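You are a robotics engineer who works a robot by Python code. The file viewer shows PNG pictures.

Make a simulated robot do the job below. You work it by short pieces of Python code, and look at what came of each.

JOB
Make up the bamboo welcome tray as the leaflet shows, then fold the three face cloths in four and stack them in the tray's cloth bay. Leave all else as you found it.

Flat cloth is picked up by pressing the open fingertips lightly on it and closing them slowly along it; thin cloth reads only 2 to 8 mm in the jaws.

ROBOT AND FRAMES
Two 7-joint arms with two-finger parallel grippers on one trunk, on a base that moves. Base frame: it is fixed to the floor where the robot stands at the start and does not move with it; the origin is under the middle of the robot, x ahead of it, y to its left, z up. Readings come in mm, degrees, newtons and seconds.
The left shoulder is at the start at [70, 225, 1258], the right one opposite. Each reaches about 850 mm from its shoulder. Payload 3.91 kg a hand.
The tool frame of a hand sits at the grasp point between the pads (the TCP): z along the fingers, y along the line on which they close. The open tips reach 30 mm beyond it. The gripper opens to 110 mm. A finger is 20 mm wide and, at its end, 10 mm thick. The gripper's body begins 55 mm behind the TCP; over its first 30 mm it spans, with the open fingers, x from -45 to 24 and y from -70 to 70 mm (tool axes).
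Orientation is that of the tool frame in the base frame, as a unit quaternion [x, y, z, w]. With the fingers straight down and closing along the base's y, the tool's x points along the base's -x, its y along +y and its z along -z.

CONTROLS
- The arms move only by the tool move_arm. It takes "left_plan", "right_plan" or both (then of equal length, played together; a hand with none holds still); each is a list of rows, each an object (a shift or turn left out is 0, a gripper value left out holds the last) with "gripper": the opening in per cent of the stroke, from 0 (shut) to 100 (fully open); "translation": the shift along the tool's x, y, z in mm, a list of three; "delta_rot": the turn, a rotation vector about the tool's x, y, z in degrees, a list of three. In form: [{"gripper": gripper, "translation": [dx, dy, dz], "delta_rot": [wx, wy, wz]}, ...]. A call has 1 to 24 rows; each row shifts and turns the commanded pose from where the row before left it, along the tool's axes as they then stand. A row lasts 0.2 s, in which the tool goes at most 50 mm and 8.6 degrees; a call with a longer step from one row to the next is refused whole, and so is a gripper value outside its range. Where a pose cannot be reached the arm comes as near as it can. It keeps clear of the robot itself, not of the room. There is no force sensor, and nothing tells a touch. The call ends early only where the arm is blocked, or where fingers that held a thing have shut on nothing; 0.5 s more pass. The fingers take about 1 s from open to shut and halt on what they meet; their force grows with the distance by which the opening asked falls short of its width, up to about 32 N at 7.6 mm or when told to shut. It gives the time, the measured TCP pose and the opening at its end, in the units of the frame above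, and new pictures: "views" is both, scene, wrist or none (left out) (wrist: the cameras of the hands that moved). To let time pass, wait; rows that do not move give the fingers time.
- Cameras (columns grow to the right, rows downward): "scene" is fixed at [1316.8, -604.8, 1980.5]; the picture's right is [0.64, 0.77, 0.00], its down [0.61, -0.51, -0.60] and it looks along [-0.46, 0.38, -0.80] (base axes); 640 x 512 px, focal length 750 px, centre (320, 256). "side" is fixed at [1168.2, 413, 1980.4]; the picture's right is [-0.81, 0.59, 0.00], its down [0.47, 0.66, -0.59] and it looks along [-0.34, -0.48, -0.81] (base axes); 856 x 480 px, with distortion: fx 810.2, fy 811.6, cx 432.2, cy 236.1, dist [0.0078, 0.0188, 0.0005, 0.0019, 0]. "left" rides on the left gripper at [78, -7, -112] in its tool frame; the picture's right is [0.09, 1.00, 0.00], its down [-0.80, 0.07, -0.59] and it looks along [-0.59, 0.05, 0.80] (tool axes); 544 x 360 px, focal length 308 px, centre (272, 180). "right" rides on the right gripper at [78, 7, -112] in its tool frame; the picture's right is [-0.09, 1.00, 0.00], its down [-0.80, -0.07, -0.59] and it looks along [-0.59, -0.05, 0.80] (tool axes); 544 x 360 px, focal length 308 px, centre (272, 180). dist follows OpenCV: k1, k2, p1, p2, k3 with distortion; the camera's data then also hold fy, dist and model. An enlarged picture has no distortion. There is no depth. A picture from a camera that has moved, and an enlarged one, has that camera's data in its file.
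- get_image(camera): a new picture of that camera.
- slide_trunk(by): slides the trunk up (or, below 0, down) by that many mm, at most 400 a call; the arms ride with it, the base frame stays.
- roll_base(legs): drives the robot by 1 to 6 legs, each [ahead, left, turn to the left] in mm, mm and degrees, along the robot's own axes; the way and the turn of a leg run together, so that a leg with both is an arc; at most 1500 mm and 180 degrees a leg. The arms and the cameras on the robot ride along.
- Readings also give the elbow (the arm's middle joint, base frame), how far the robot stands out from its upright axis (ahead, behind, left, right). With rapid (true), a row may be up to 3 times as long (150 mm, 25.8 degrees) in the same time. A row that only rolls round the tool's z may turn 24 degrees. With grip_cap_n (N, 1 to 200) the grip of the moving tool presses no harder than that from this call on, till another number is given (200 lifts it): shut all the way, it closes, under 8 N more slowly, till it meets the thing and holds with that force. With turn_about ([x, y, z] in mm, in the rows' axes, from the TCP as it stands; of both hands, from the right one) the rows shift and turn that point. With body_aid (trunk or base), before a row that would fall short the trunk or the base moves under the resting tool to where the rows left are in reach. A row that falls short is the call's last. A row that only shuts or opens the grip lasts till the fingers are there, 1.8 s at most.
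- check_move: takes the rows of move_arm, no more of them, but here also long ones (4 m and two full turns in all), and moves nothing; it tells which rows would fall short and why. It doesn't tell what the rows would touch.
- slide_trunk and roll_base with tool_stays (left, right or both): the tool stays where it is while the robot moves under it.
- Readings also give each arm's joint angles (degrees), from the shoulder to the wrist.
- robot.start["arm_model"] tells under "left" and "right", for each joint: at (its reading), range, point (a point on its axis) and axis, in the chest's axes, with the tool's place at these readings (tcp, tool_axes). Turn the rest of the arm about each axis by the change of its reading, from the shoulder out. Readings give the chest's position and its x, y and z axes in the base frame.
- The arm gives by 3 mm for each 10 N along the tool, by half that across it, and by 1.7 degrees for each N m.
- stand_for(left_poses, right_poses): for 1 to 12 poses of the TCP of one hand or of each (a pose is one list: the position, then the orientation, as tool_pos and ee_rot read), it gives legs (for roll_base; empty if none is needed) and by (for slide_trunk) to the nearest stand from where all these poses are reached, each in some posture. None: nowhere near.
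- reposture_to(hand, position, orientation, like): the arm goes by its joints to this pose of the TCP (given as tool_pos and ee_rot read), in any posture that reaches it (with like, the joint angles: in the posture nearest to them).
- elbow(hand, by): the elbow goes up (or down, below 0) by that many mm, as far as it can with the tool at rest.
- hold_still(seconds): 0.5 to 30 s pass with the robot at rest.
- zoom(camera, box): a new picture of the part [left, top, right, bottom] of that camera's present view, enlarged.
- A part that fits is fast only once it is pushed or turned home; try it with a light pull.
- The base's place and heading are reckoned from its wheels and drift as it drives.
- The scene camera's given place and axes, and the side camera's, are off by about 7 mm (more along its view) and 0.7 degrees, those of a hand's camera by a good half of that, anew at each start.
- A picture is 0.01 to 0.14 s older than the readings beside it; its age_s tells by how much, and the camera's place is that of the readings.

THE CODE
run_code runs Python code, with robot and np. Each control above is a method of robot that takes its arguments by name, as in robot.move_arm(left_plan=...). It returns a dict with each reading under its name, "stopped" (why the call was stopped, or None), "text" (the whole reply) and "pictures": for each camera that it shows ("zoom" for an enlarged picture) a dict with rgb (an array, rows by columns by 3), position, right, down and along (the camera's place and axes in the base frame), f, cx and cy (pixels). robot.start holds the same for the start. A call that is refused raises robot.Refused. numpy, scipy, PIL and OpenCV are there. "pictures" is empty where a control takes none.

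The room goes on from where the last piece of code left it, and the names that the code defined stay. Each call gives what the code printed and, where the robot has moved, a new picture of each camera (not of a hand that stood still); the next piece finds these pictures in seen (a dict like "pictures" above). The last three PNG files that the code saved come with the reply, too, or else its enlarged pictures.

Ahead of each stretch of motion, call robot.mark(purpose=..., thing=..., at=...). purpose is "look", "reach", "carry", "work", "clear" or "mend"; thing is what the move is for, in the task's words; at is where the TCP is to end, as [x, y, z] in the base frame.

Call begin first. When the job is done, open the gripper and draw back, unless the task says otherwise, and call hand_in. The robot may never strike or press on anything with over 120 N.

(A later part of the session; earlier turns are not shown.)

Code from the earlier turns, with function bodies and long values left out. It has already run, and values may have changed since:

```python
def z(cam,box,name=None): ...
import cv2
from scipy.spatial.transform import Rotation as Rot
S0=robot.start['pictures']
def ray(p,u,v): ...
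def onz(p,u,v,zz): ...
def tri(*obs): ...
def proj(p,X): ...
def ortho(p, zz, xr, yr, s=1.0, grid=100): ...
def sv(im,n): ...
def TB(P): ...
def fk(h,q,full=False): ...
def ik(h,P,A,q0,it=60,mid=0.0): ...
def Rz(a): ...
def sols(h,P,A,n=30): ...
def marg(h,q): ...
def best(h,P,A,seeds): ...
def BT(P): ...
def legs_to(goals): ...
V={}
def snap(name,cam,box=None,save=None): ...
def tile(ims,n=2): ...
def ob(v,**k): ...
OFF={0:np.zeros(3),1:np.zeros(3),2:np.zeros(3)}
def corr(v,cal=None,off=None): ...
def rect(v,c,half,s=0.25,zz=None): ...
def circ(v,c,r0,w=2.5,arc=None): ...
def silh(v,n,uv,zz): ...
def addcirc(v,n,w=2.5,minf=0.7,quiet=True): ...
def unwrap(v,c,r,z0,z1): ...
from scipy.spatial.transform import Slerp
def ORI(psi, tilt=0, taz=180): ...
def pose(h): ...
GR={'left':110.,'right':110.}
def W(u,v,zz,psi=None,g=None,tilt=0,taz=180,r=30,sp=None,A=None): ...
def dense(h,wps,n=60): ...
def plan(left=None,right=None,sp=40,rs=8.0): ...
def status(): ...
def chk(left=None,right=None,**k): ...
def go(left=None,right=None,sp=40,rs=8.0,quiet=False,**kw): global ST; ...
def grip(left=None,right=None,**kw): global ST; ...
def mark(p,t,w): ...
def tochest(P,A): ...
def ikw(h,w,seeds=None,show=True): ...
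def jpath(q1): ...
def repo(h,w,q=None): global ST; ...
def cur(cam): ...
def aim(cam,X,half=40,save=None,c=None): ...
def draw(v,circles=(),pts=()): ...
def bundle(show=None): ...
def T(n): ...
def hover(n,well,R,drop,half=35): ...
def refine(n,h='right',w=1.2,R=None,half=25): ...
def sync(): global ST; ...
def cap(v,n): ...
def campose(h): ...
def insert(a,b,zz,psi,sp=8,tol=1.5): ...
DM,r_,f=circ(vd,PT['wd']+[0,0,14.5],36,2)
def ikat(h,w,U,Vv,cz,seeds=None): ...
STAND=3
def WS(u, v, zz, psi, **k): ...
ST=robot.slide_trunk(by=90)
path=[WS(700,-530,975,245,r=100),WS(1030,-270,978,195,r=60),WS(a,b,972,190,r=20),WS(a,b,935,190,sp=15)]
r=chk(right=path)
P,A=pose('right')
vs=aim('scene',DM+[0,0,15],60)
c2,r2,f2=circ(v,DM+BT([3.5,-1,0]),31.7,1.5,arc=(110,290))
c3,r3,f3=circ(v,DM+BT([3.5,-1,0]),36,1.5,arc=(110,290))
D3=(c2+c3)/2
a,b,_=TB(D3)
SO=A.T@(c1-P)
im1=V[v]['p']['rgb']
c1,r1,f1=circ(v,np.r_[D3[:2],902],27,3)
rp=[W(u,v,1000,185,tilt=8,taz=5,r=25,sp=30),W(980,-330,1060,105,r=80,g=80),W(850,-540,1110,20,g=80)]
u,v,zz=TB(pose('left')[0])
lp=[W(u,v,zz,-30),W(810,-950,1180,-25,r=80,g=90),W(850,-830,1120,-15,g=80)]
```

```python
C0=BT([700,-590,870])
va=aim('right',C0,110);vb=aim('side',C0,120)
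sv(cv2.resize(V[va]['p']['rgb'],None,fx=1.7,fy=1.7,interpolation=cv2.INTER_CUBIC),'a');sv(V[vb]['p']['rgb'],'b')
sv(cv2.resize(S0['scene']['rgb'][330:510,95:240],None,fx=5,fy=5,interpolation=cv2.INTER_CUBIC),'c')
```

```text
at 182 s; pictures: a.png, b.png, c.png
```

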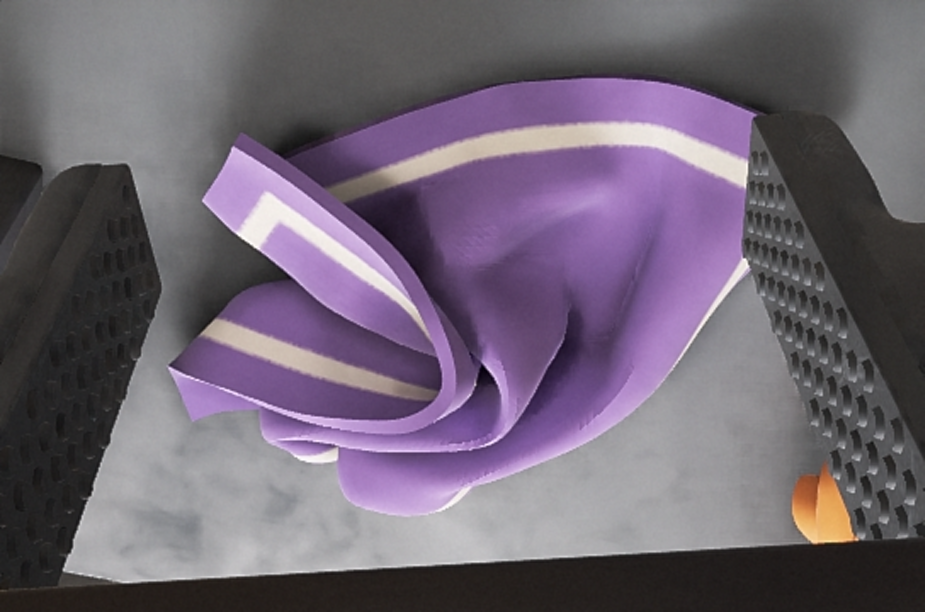

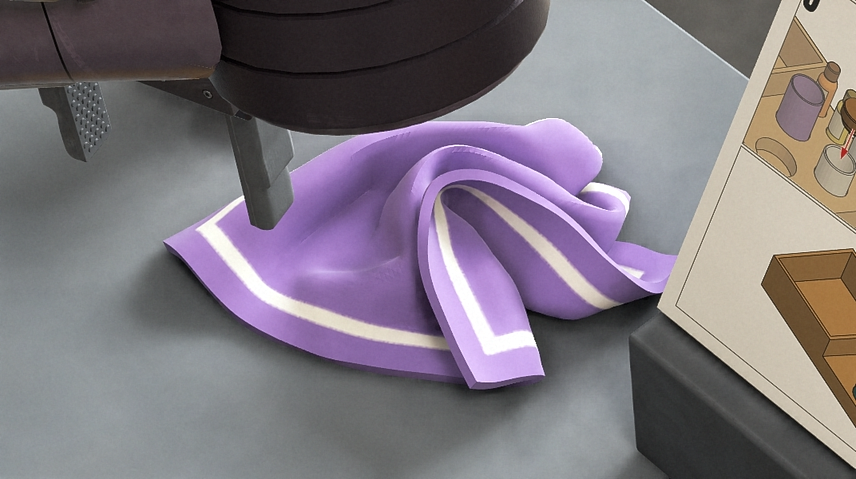

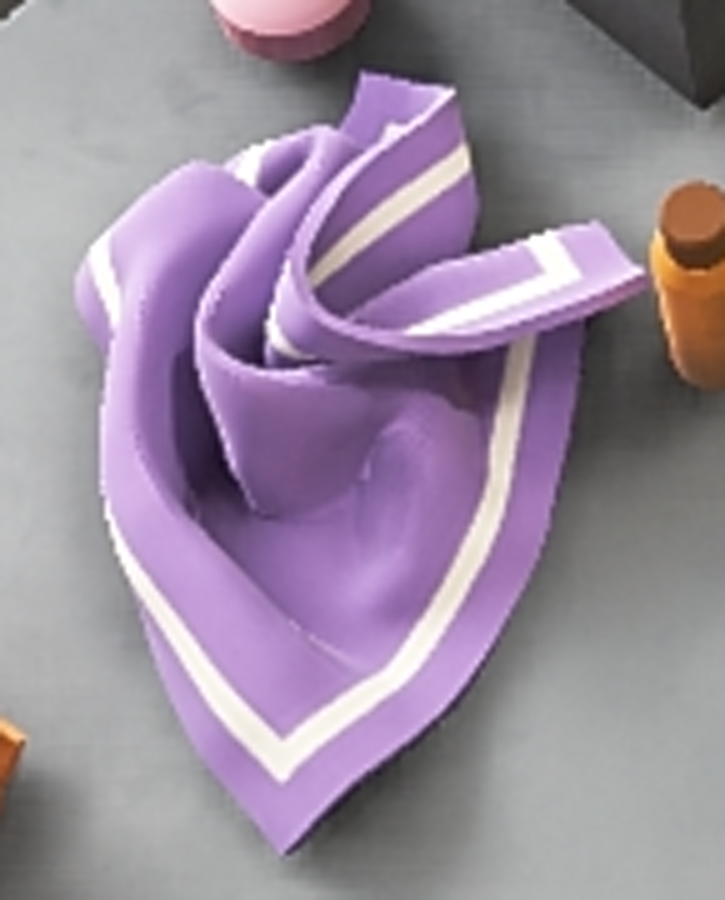

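```python
OFF[3]=np.zeros(3)
def cv_(v): return corr(V[v])
def t3(*o):
    X,e=tri(*[(cv_(v) if isinstance(v,str) else v,u_,v_) for v,u_,v_ in o]);return TB(X),round(e,1)
k=1/1.7
print('B',t3((va,238*k,140*k),(vb,473,385)),t3(('scA',131,327),(vb,473,385)))
print('kink',t3((va,203*k,200*k),(vb,545,377)),t3(('scA',96,290),(vb,545,377)))
print('stripe corner',t3((va,268*k,192*k),(vb,486,353)),t3(('scA',86,326),(vb,486,353)))
print('kink2',t3((va,168*k,368*k),('sc0',95+455/5,330+88/5)))
print('A',t3((vb,164,242),('sc0',95+285/5,330+852/5)))
print('A stripe',t3((vb,196,230),('sc0',95+283/5,330+780/5)))
vl=aim('left',BT([770,-640,860]),90);sv(V[vl]['p']['rgb'],'a')
vl2=aim('left',BT([730,-520,890]),70);sv(V[vl2]['p']['rgb'],'b')
for q in [(760,112),(690,88),(600,76),(500,85),(400,117),(290,157)]: print(TB(onz(cv_(va),q[0]*k,q[1]*k,855)))
```

```text
B (array([ 747.2, -501.4,  876.3]), np.float64(0.2)) (array([ 748.5, -499.1,  880.2]), np.float64(0.1))
kink (array([ 710.9, -492.4,  857.6]), np.float64(0.6)) (array([ 712.4, -490.5,  860.7]), np.float64(0.5))
stripe corner (array([ 728.6, -514. ,  872.7]), np.float64(0.6)) (array([ 730.1, -511.6,  876.7]), np.float64(0.3))
kink2 (array([ 647.7, -490.8,  874.8]), np.float64(0.9))
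A (array([ 789. , -695.9,  853.5]), np.float64(0.2))
A stripe (array([ 776.3, -682.9,  863.6]), np.float64(0.0))
[ 792.6 -667.   855. ]
[ 794.4 -641.1  855. ]
[ 790.5 -611.   855. ]
[ 778.8 -580.2  855. ]
[ 759.  -551.2  855. ]
[ 734.6 -518.4  855. ]
at 182 s; pictures: a.png, b.png
```

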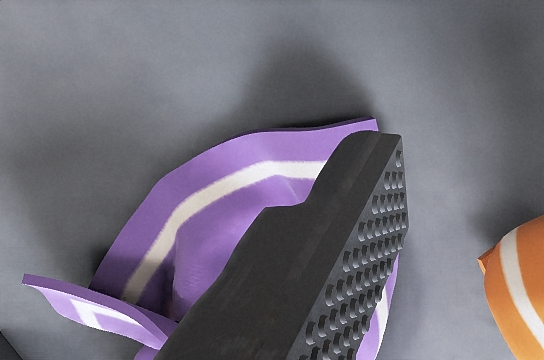

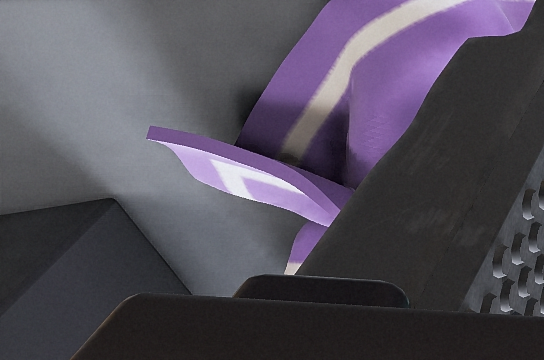

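```python
v1=aim('left',BT([680,-790,870]),70);v2=aim('right',BT([680,-560,890]),50);v3=aim('side',BT([770,-620,860]),55)
sv(cv2.resize(V[v1]['p']['rgb'],None,fx=1.7,fy=1.7,interpolation=cv2.INTER_CUBIC),'a');sv(cv2.resize(V[v2]['p']['rgb'],None,fx=1.7,fy=1.7,interpolation=cv2.INTER_CUBIC),'b');sv(V[v3]['p']['rgb'],'c')
```

```text
at 182 s; pictures: a.png, b.png, c.png
```

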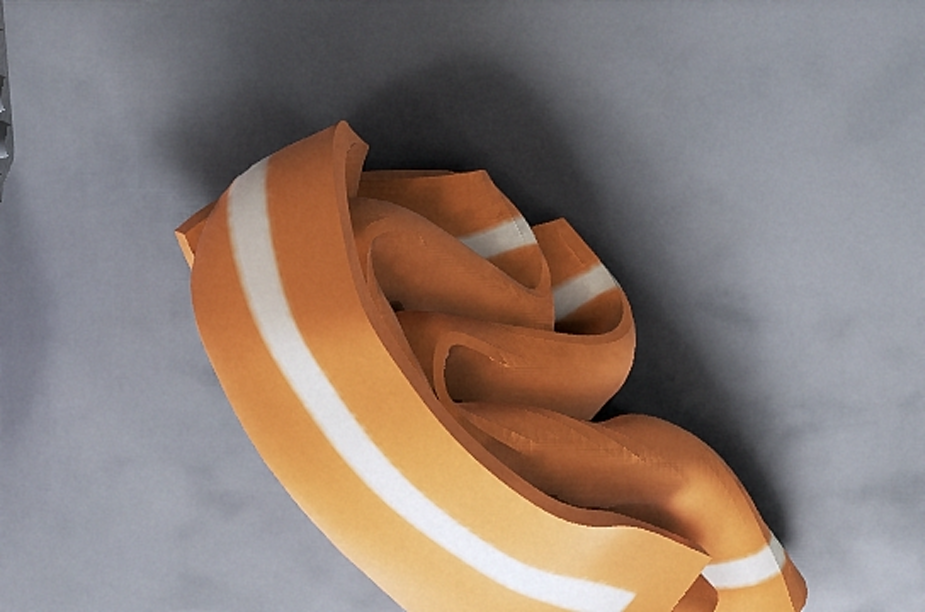

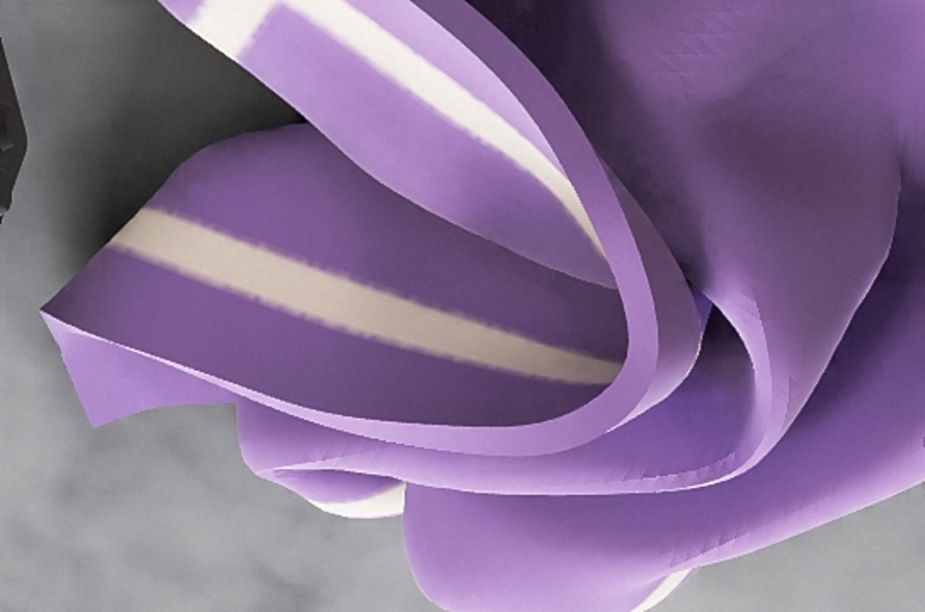

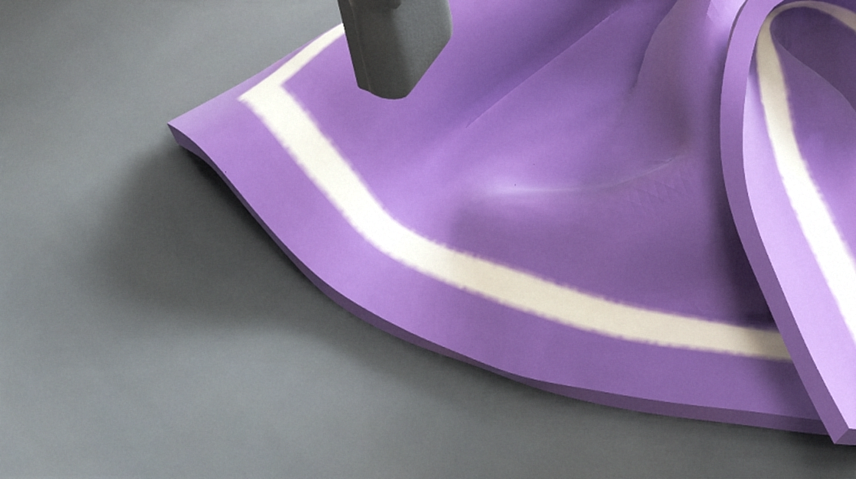

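```python
rp=[W(735,-508,1000,62,g=68,r=40),W(724,-506,940,65,g=68,sp=20)]
lp=[W(778,-700,1000,-42,g=84,r=40),W(768,-675,935,-45,g=84,sp=20)]
chk(left=lp,right=rp)
mark('reach','purple face cloth',W(724,-506,890));go(left=lp,right=rp);status()
def both(half=70,off=45,save='a'):
    ims=[];out=[]
    for h in ('left','right'):
        P,A=pose(h);v=aim(h,P+A@[0,0,off],half);out.append(v);ims.append(V[v]['p']['rgb'])
    if save: sv(tile(ims),save)
    return out
def tips(h,w=None,dz=0):
    P,A=pose(h);g=(ST[h+'_width'] if w is None else w)/2
    return [P+A@[x,s*(g+d),30]+[0,0,dz] for x in (-10,10) for s in (-1,1) for d in (0,10)]
vl,vr=both(70,75,None)
sv(tile([draw(vl,pts=tips('left',dz=-53)),draw(vr,pts=tips('right',dz=-50))]),'a')
```

```text
10 rows: every row is in reach
left 10 rows, err [-0.8  1.   0.8] w 85.0
right 10 rows, err [ 0.2  0.9 -0.8] w 67.2
left [ 767.2 -674.   935.8] psi 315.4 tilt 0.4 w 85.0 [  85.   -6. -128.   75.  -52.    4.  129.] elb [ 834. -897. 1375.]
right [ 724.2 -505.1  939.2] psi 65.0 tilt 0.2 w 67.2 [  84.   35. -123.   86.  -54.   -3.   76.] elb [ 878. -333. 1376.]
t 184.2 stopped None
at 184 s; pictures: scene, right, left, side, a.png
```

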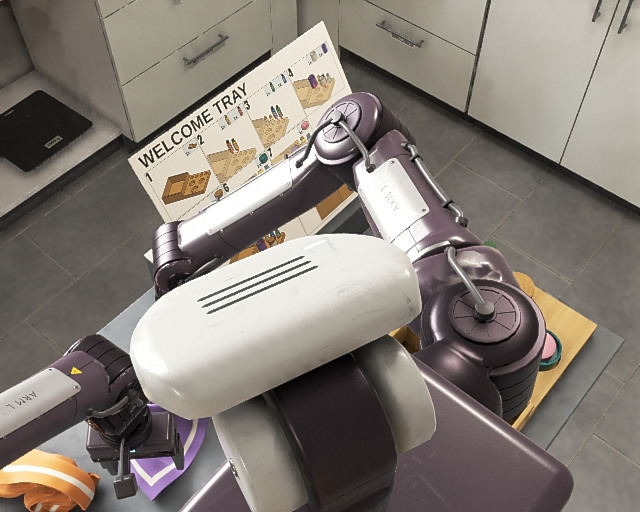

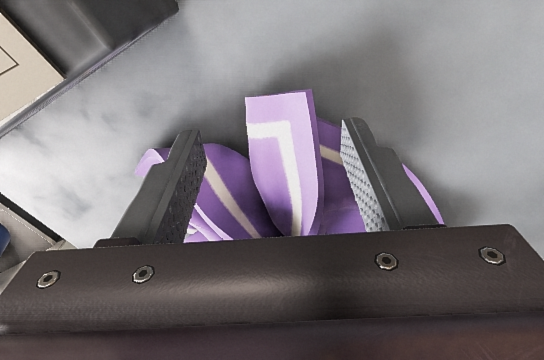

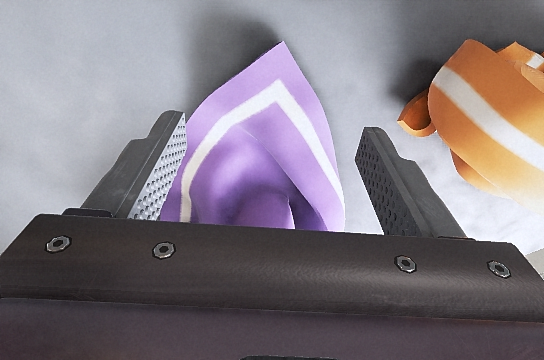

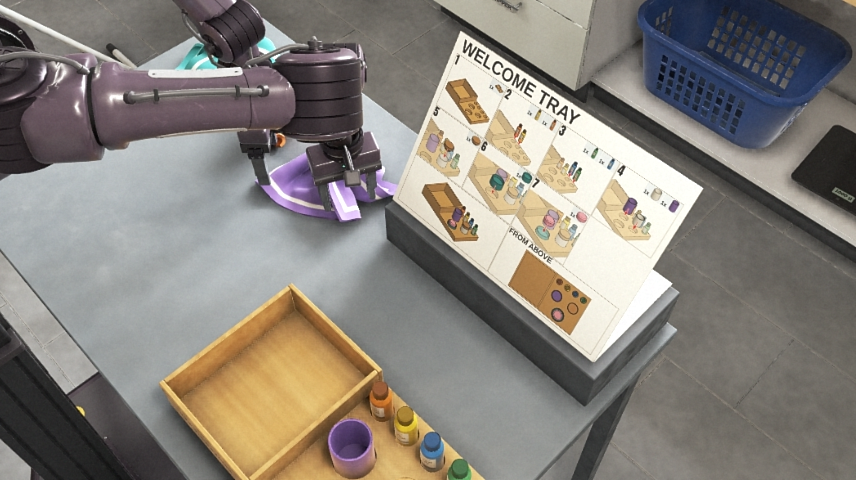

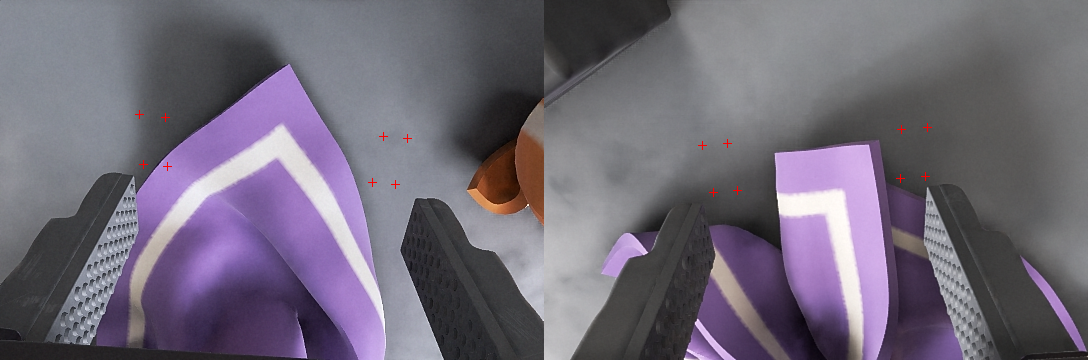

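```python
def slow(left=None,right=None,step=9,cap=200):
    global ST
    hs={h:g for h,g in (('left',left),('right',right)) if g is not None}
    n=int(np.ceil(max(abs(ST[h+'_width']-g) for h,g in hs.items())/step))
    pl={h+'_plan':[dict(gripper=float(np.clip(x/1.1,0,100))) for x in np.linspace(ST[h+'_width'],g,n+1)[1:]] for h,g in hs.items()}
    ST=robot.move_arm(**pl,grip_cap_n=cap)
    for h,g in hs.items(): GR[h]=g;print(h,'width',ST[h+'_width'],TB(pose(h)[0]),ST['stopped'])
go(left=[W(773,-676,882,-45,g=84)],right=[W(726,-511,890,65,g=68)],sp=13)
vl,vr=both(55,30,None);i0=[V[vl]['p']['rgb'],V[vr]['p']['rgb']]
mark('work','purple face cloth',W(726,-511,890));slow(0,0)
vl,vr=both(55,30,None);sv(tile(i0+[V[vl]['p']['rgb'],V[vr]['p']['rgb']]),'a')
```

```text
left 6 rows, err [-0.8  0.  -0.5] w 85.0
right 6 rows, err [-0.3  0.5  0.4] w 67.2
left width 8.6 [ 772.4 -675.6  881.4] stopped in row 9 (right hand): the held thing left the tool; the commanded pose is now the measured one
right width 7.5 [ 726.1 -510.6  890.1] stopped in row 9 (right hand): the held thing left the tool; the commanded pose is now the measured one
at 191 s; pictures: scene, right, left, side, a.png
```

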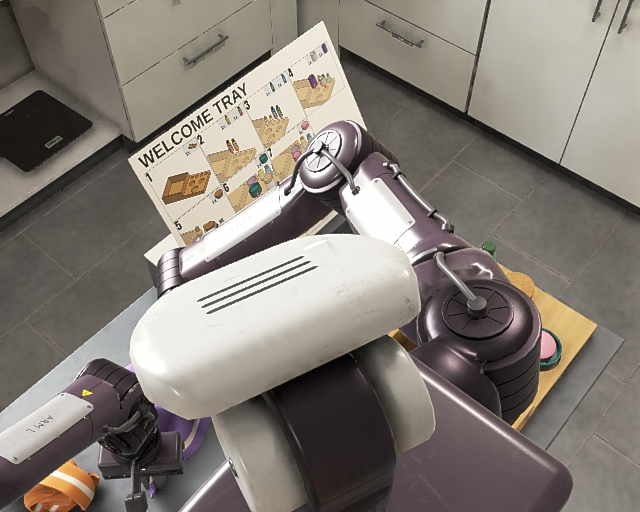

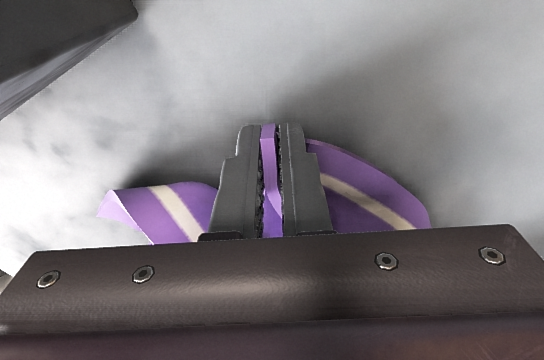

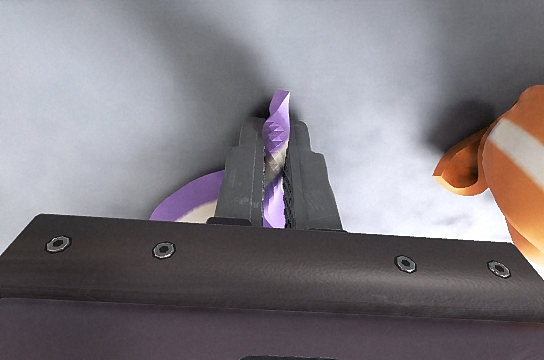

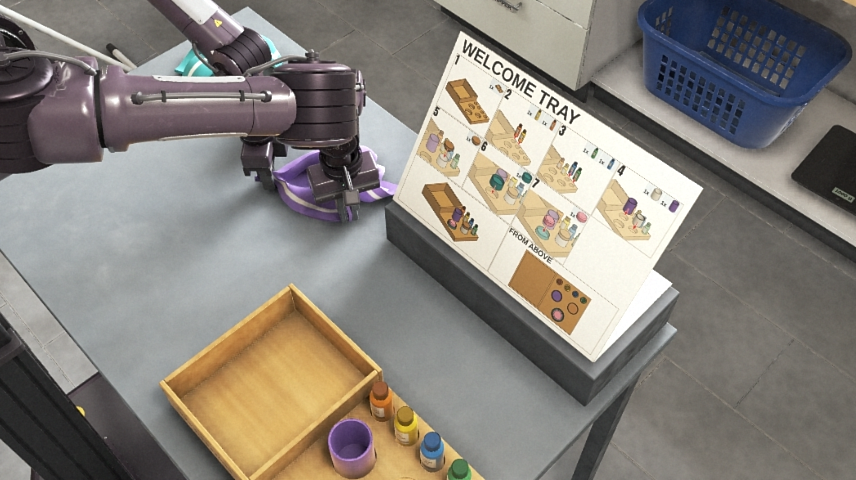

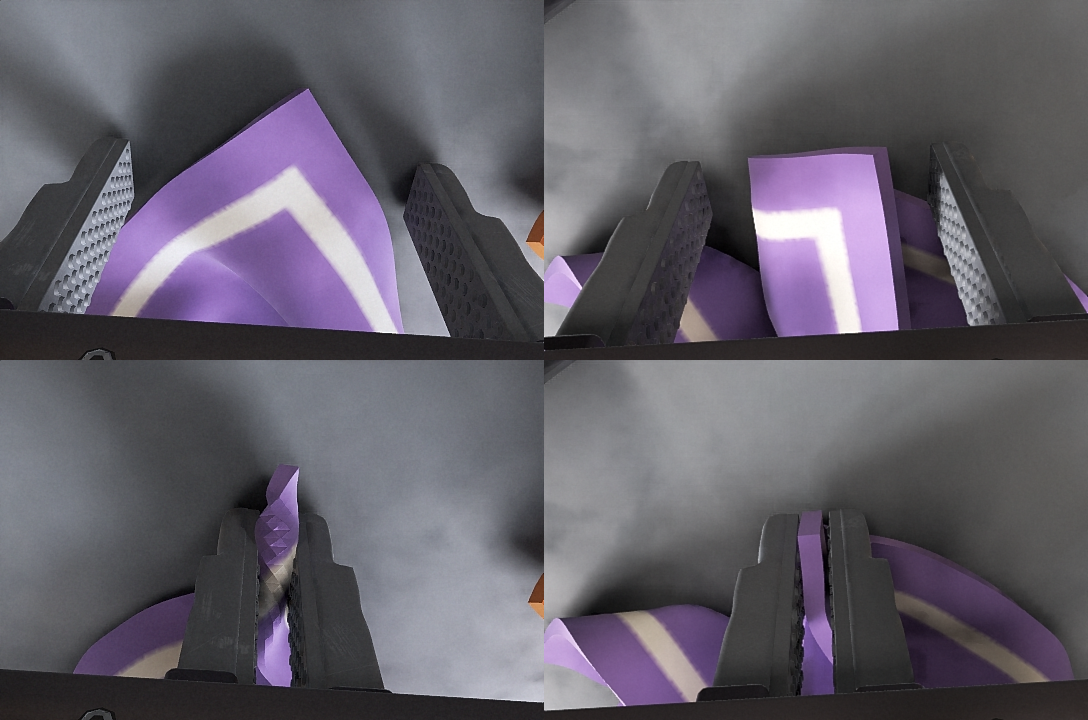

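```python
grip(left=0,right=0,grip_cap_n=200)
lp=[W(773,-678,930,-45,r=30,sp=20),W(775,-715,1060,-45)]
rp=[W(728,-511,938,62,r=30,sp=20),W(775,-520,1060,35)]
chk(left=lp,right=rp)
mark('work','purple face cloth',rp[-1]);go(left=lp,right=rp,sp=30);status()
v=aim('side',BT([750,-610,950]),200,save='a')
```

```text
left width 5.0 None
right width 3.8 None
7 rows: every row is in reach
left 8 rows, err [ 1.4 -0.7  0.1] w 5.0
right 8 rows, err [ 1.5 -0.4  0.5] w 3.8
left [ 776.4 -715.7 1060.1] psi 314.9 tilt 0.0 w 5.0 [  94.   11. -112.   96.  -69.    2.  130.] elb [ 830. -980. 1428.]
right [ 776.5 -520.4 1060.5] psi 35.3 tilt 0.2 w 3.8 [  93.   47. -111.  111.  -71.   -5.  117.] elb [ 914. -283. 1419.]
t 194.7 stopped None
at 195 s; pictures: scene, right, left, side, a.png
```

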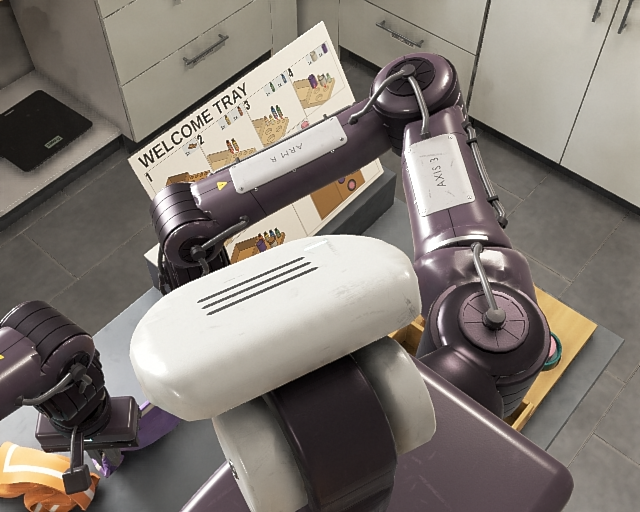

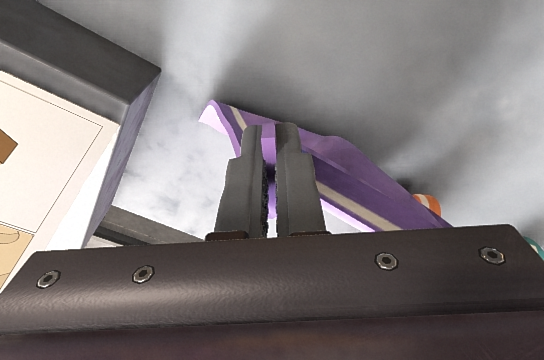

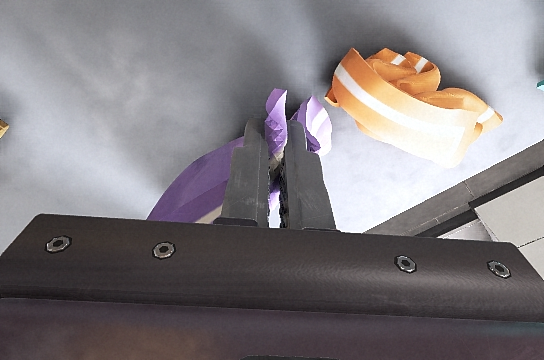

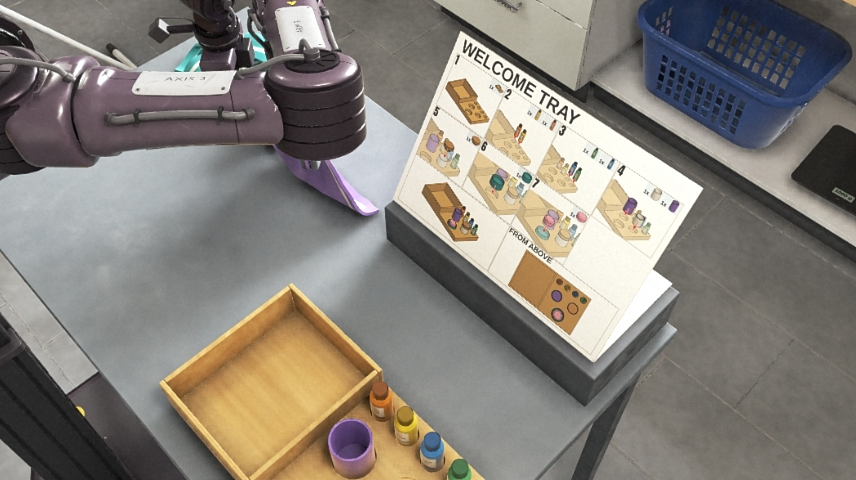

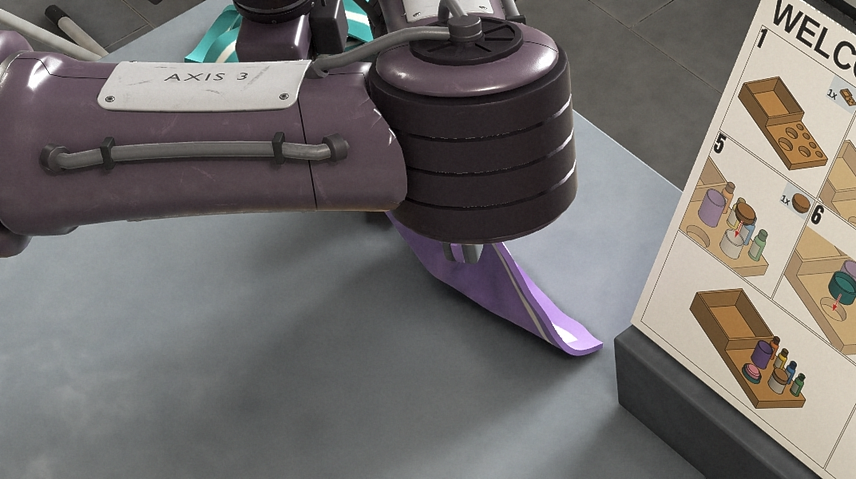

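```python
lp=[W(790,-745,1175,-45)]
rp=[W(790,-515,1175,30)]
r=chk(left=lp,right=rp);assert 'every row' in r['text']
go(left=lp,right=rp,sp=30);status()
vl,vr=both(130,100,'a')
```

```text
4 rows: every row is in reach
left 5 rows, err [0.5 8.8 1.4] w 5.3
right 5 rows, err [-0.8 -8.1  2. ] w 4.5
left [ 790.5 -736.2 1176.4] psi 314.1 tilt 1.4 w 5.3 [ 114.   18. -110.  110.  -69.   17.  136.] elb [  858. -1016.  1524.]
right [ 789.2 -523.1 1177. ] psi 30.1 tilt 1.9 w 4.5 [ 120.   49. -119.  122.  -73.   14.  130.] elb [ 943. -277. 1508.]
t 196.3 stopped None
at 196 s; pictures: scene, right, left, side, a.png
```

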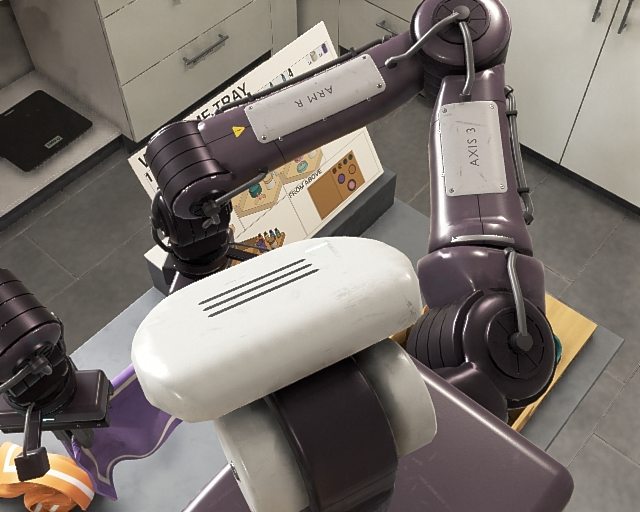

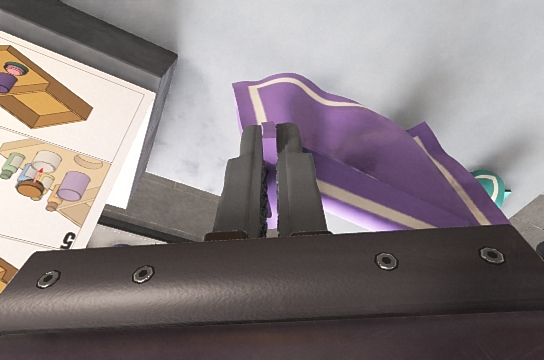

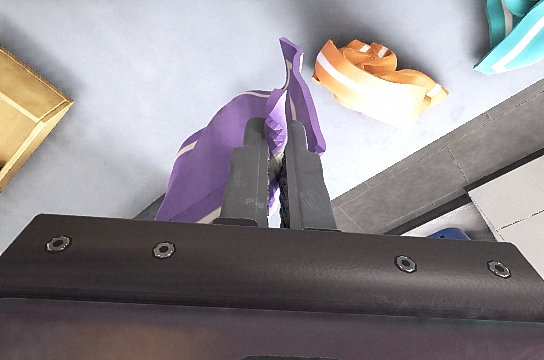

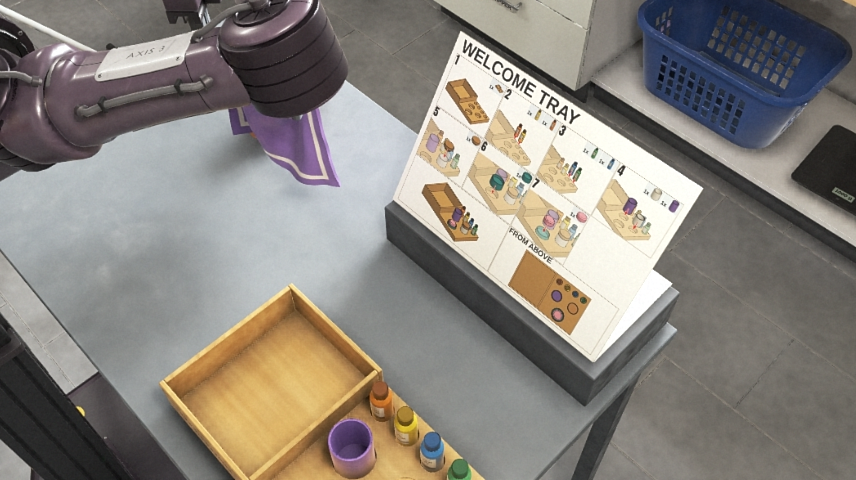

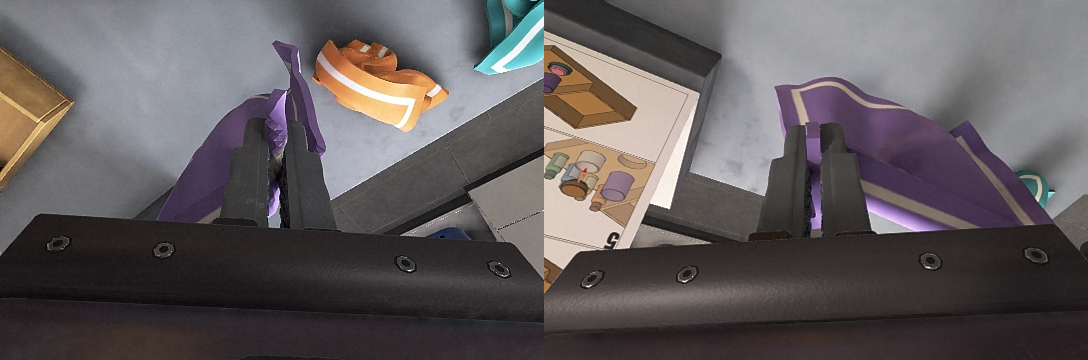

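```python
CMD={'left':(lp[-1]['P'],lp[-1]['A']),'right':(rp[-1]['P'],rp[-1]['A'])}
def start(h):
    P,A=pose(h)
    if CMD.get(h) is None: return P,A
    Pc,Ac=CMD[h];d=np.linalg.norm(P-Pc);an=np.degrees(Rot.from_matrix(Ac.T@A).magnitude())
    k=0 if (d>3.5 or an>1.2 or TOUCH.get(h)) else 0.5
    return Pc+k*(P-Pc),Ac@Rot.from_rotvec(k*Rot.from_matrix(Ac.T@A).as_rotvec()).as_matrix()
TOUCH={}
def dense(h,wps,n=60):
    P,A=start(h);Ps=[P];As=[A];Gs=[GR[h]]
    for w in wps:
        Ps.append(w['P']);As.append(As[-1] if w['A'] is None else w['A']);Gs.append(Gs[-1] if w['g'] is None else w['g'])
    K=len(wps);s=np.linspace(0,K,K*n+1);Ps=np.array(Ps)
    X=np.stack([np.interp(s,np.arange(K+1),Ps[:,i]) for i in range(3)],1)
    for k in range(1,K):
        l0=np.linalg.norm(Ps[k]-Ps[k-1]);l1=np.linalg.norm(Ps[k+1]-Ps[k]);r=wps[k-1]['r']
        if r<=0 or l0<1e-6 or l1<1e-6: continue
        a=min(r/l0,0.5);b=min(r/l1,0.5);m=(s>k-a)&(s<k+b)
        t=np.where(s[m]<k,0.5*(s[m]-(k-a))/a,0.5+0.5*(s[m]-k)/b)[:,None]
        X[m]=(1-t)**2*(Ps[k]+(Ps[k-1]-Ps[k])*a)+2*t*(1-t)*Ps[k]+t**2*(Ps[k]+(Ps[k+1]-Ps[k])*b)
    R=Slerp(np.arange(K+1),Rot.from_matrix(np.array(As)))(s)
    return X,R,np.interp(s,np.arange(K+1),Gs),s
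def go(left=None,right=None,sp=40,rs=8.0,quiet=False,**kw):
    global ST
    pl=plan(left,right,sp,rs);n=len(list(pl.values())[0]);k=int(np.ceil(n/24));m=int(np.ceil(n/k))
    end={h:(w[-1]['P'],dense(h,w,2)[1][-1].as_matrix()) for h,w in (('left',left),('right',right)) if w}
    for i in range(0,n,m):
        ST=robot.move_arm(**{a:b[i:i+m] for a,b in pl.items()},**kw)
        for a,b in pl.items(): GR[a[:-5]]=b[min(i+m,n)-1]['gripper']*1.1
        if ST['stopped'] or 'short' in ST['text']:
            CMD.clear();print('!!',ST['stopped'],ST['text'][-400:]);status();raise RuntimeError('move ended early')
    CMD.update(end)
    for h,w in (('left',left),('right',right)):
        if w and not quiet: print(h,n,'rows, err',TB(pose(h)[0]-w[-1]['P']),'w',ST[h+'_width'])
def roll(U,Vv,hh=-180,**k):
    global ST,STAND
    ST=robot.roll_base(legs=legs_to([(U,Vv,hh)]),**k);CMD.clear();STAND+=1;OFF[STAND]=OFF[STAND-1].copy()
    print('base',TB(ST['robot x, y, heading'][:2]),ST['robot x, y, heading'][2],ST['stopped'])
def trunk(by,**k):
    global ST
    ST=robot.slide_trunk(by=by,**k);CMD.clear()
go(left=[W(790,-731,1175,-45)],right=[W(790,-529,1175,30)]);status()
snap('h1r','right');snap('h1l','left');v=aim('side',BT([780,-610,950]),150);vs=aim('scene',BT([780,-700,950]),120)
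sv(tile([V['h1l']['p']['rgb'],V['h1r']['p']['rgb']]),'a');sv(V[v]['p']['rgb'],'b');sv(V[vs]['p']['rgb'],'c')
```

```text
left 1 rows, err [-0.   0.4  0.5] w 5.0
right 1 rows, err [-0.5 -1.1  0.2] w 3.8
left [ 790.  -730.6 1175.5] psi 314.8 tilt 0.1 w 5.0 [ 114.   16. -110.  108.  -70.   17.  137.] elb [  855. -1004.  1523.]
right [ 789.5 -530.1 1175.2] psi 29.6 tilt 0.2 w 3.8 [ 119.   46. -118.  121.  -74.   13.  132.] elb [ 933. -287. 1510.]
t 199.2 stopped None
at 199 s; pictures: scene, right, left, side, a.png, b.png, c.png
```

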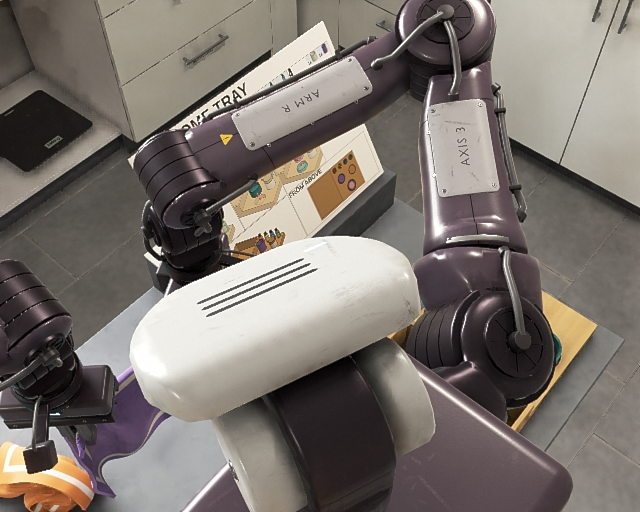

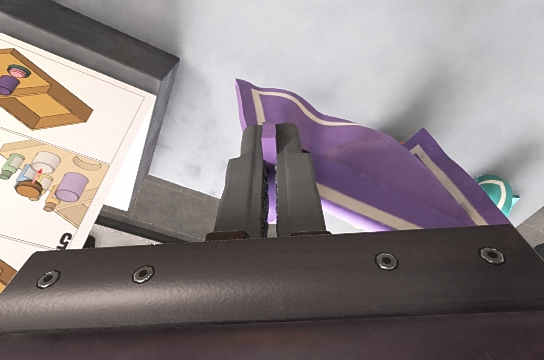

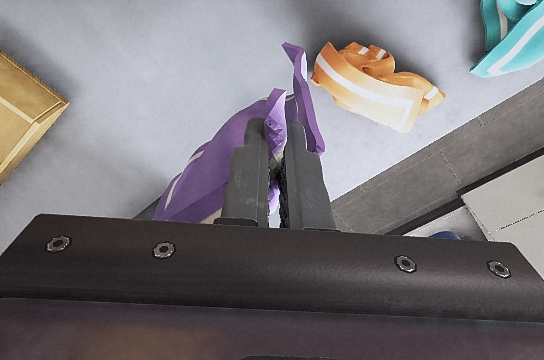

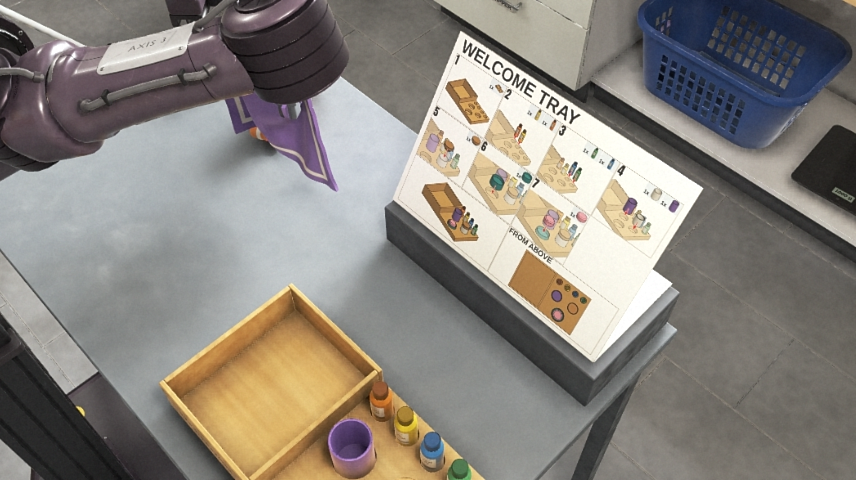

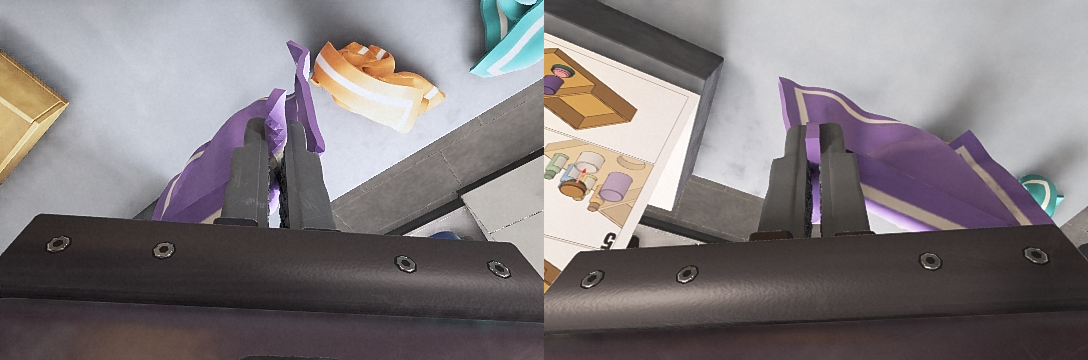

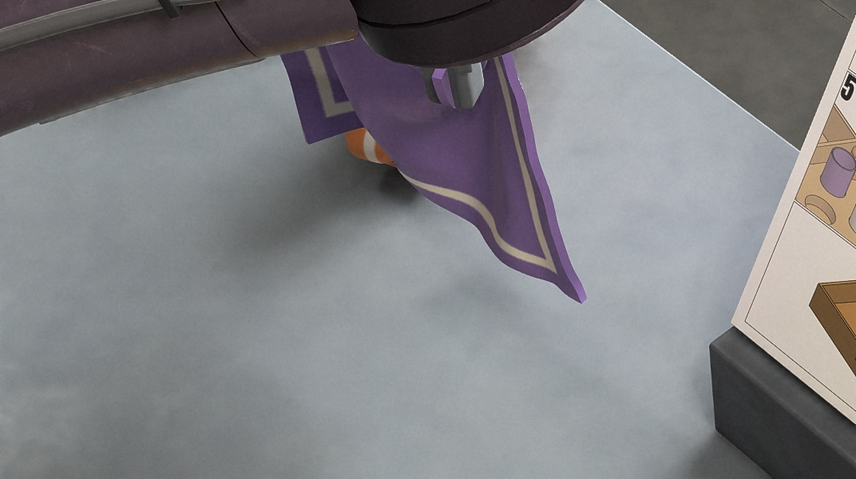

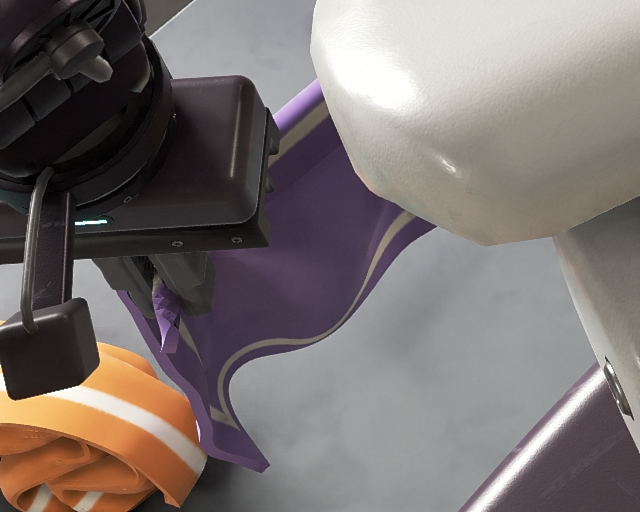

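```python
print('C',t3(('h1r',236,78),(v,583,302)))
print('D',t3(('h1r',426,129),(v,308,143)),t3(('h1l',285,43),(vs,265,470),(v,308,143)))
```

```text
C (array([ 741.8, -509.3,  942.8]), np.float64(1.6))
D (array([ 782. , -736.3,  945.8]), np.float64(1.3)) (array([ 780.5, -738.3,  941.8]), np.float64(1.3))
at 199 s; pictures: none, as the robot has not moved
```

```python
def pair(pts,vl,vr,pl,pr,**k):
    return [W(u,vl,zz,pl,**{**k,**o}) for u,zz,o in pts],[W(u,vr,zz,pr,**{**k,**o}) for u,zz,o in pts]
lp,rp=pair([(690,1105,dict(r=25,sp=30)),(770,1068,dict(r=40)),(900,985,dict(r=60)),(975,905,dict(r=20)),(1000,886,dict(sp=12))],-712,-514,-45,32)
r=chk(left=lp,right=rp,sp=25);assert 'every row' in r['text']
mark('work','purple face cloth',rp[-1]);go(left=lp,right=rp,sp=25);status()
v=aim('side',BT([900,-610,860]),170,save='a')
```

```text
22 rows: every row is in reach
left 22 rows, err [1.  0.3 0.3] w 5.0
right 22 rows, err [0.3 0.6 0.9] w 3.8
left [1001.  -711.7  886.3] psi 314.8 tilt 0.0 w 5.0 [  63.    3. -124.  102.  -60.  -34.  143.] elb [ 865. -943. 1268.]
right [1000.3 -513.4  886.9] psi 31.8 tilt 0.2 w 3.8 [  58.   55. -123.  120.  -40.  -43.  109.] elb [ 978. -256. 1307.]
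t 206.5 stopped None
at 206 s; pictures: scene, right, left, side, a.png
```

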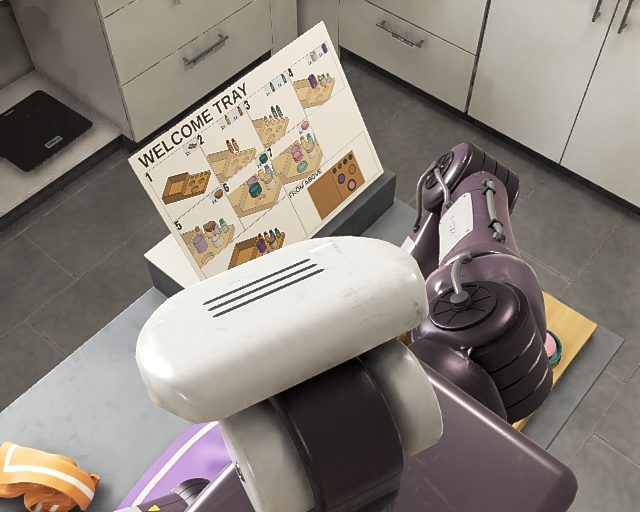

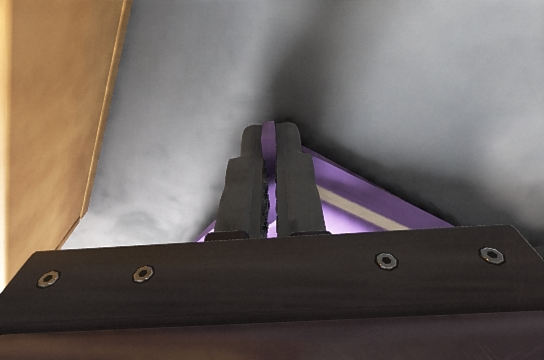

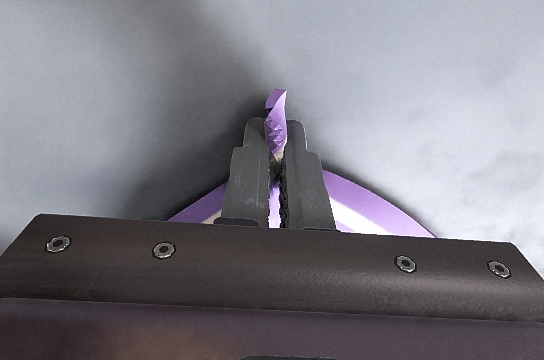

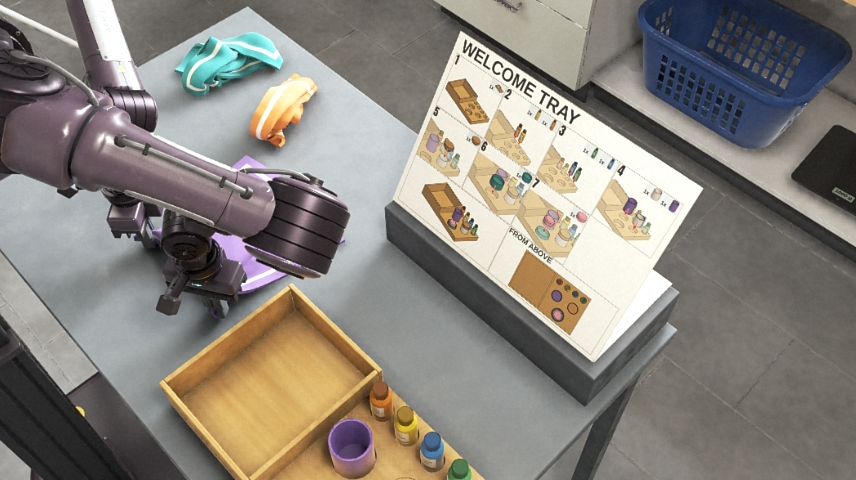

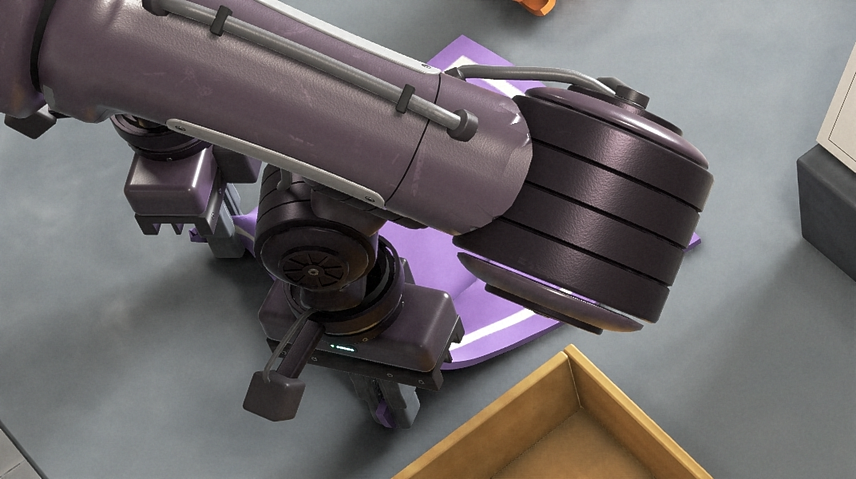

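```python
mark('clear','purple face cloth',W(990,-500,960))
grip(left=60,right=45)
vl,vr=both(70,30,None);i0=[V[vl]['p']['rgb'],V[vr]['p']['rgb']]
go(left=[W(1003,-716,905,-45,g=70,sp=12,r=10),W(1000,-725,985,-45,g=90)],right=[W(1003,-503,905,32,g=55,sp=12,r=10),W(1000,-495,985,35,g=90)],sp=30)
status()
v=aim('side',BT([900,-610,860]),170,save='b');sv(tile(i0),'a')
```

```text
left width 59.8 None
right width 45.1 None
left 6 rows, err [-0.5 -0.  -0.3] w 89.8
right 6 rows, err [-0.3  1.   0.6] w 90.2
left [ 999.5 -725.   984.7] psi 315.1 tilt 0.4 w 89.8 [  74.    6. -116.  120.  -74.  -28.  160.] elb [ 841. -953. 1322.]
right [ 999.7 -494.   985.6] psi 34.7 tilt 0.1 w 90.2 [  69.   68. -118.  138.  -60.  -40.  116.] elb [1014. -220. 1358.]
t 210.1 stopped None
at 210 s; pictures: scene, right, left, side, b.png, a.png
```

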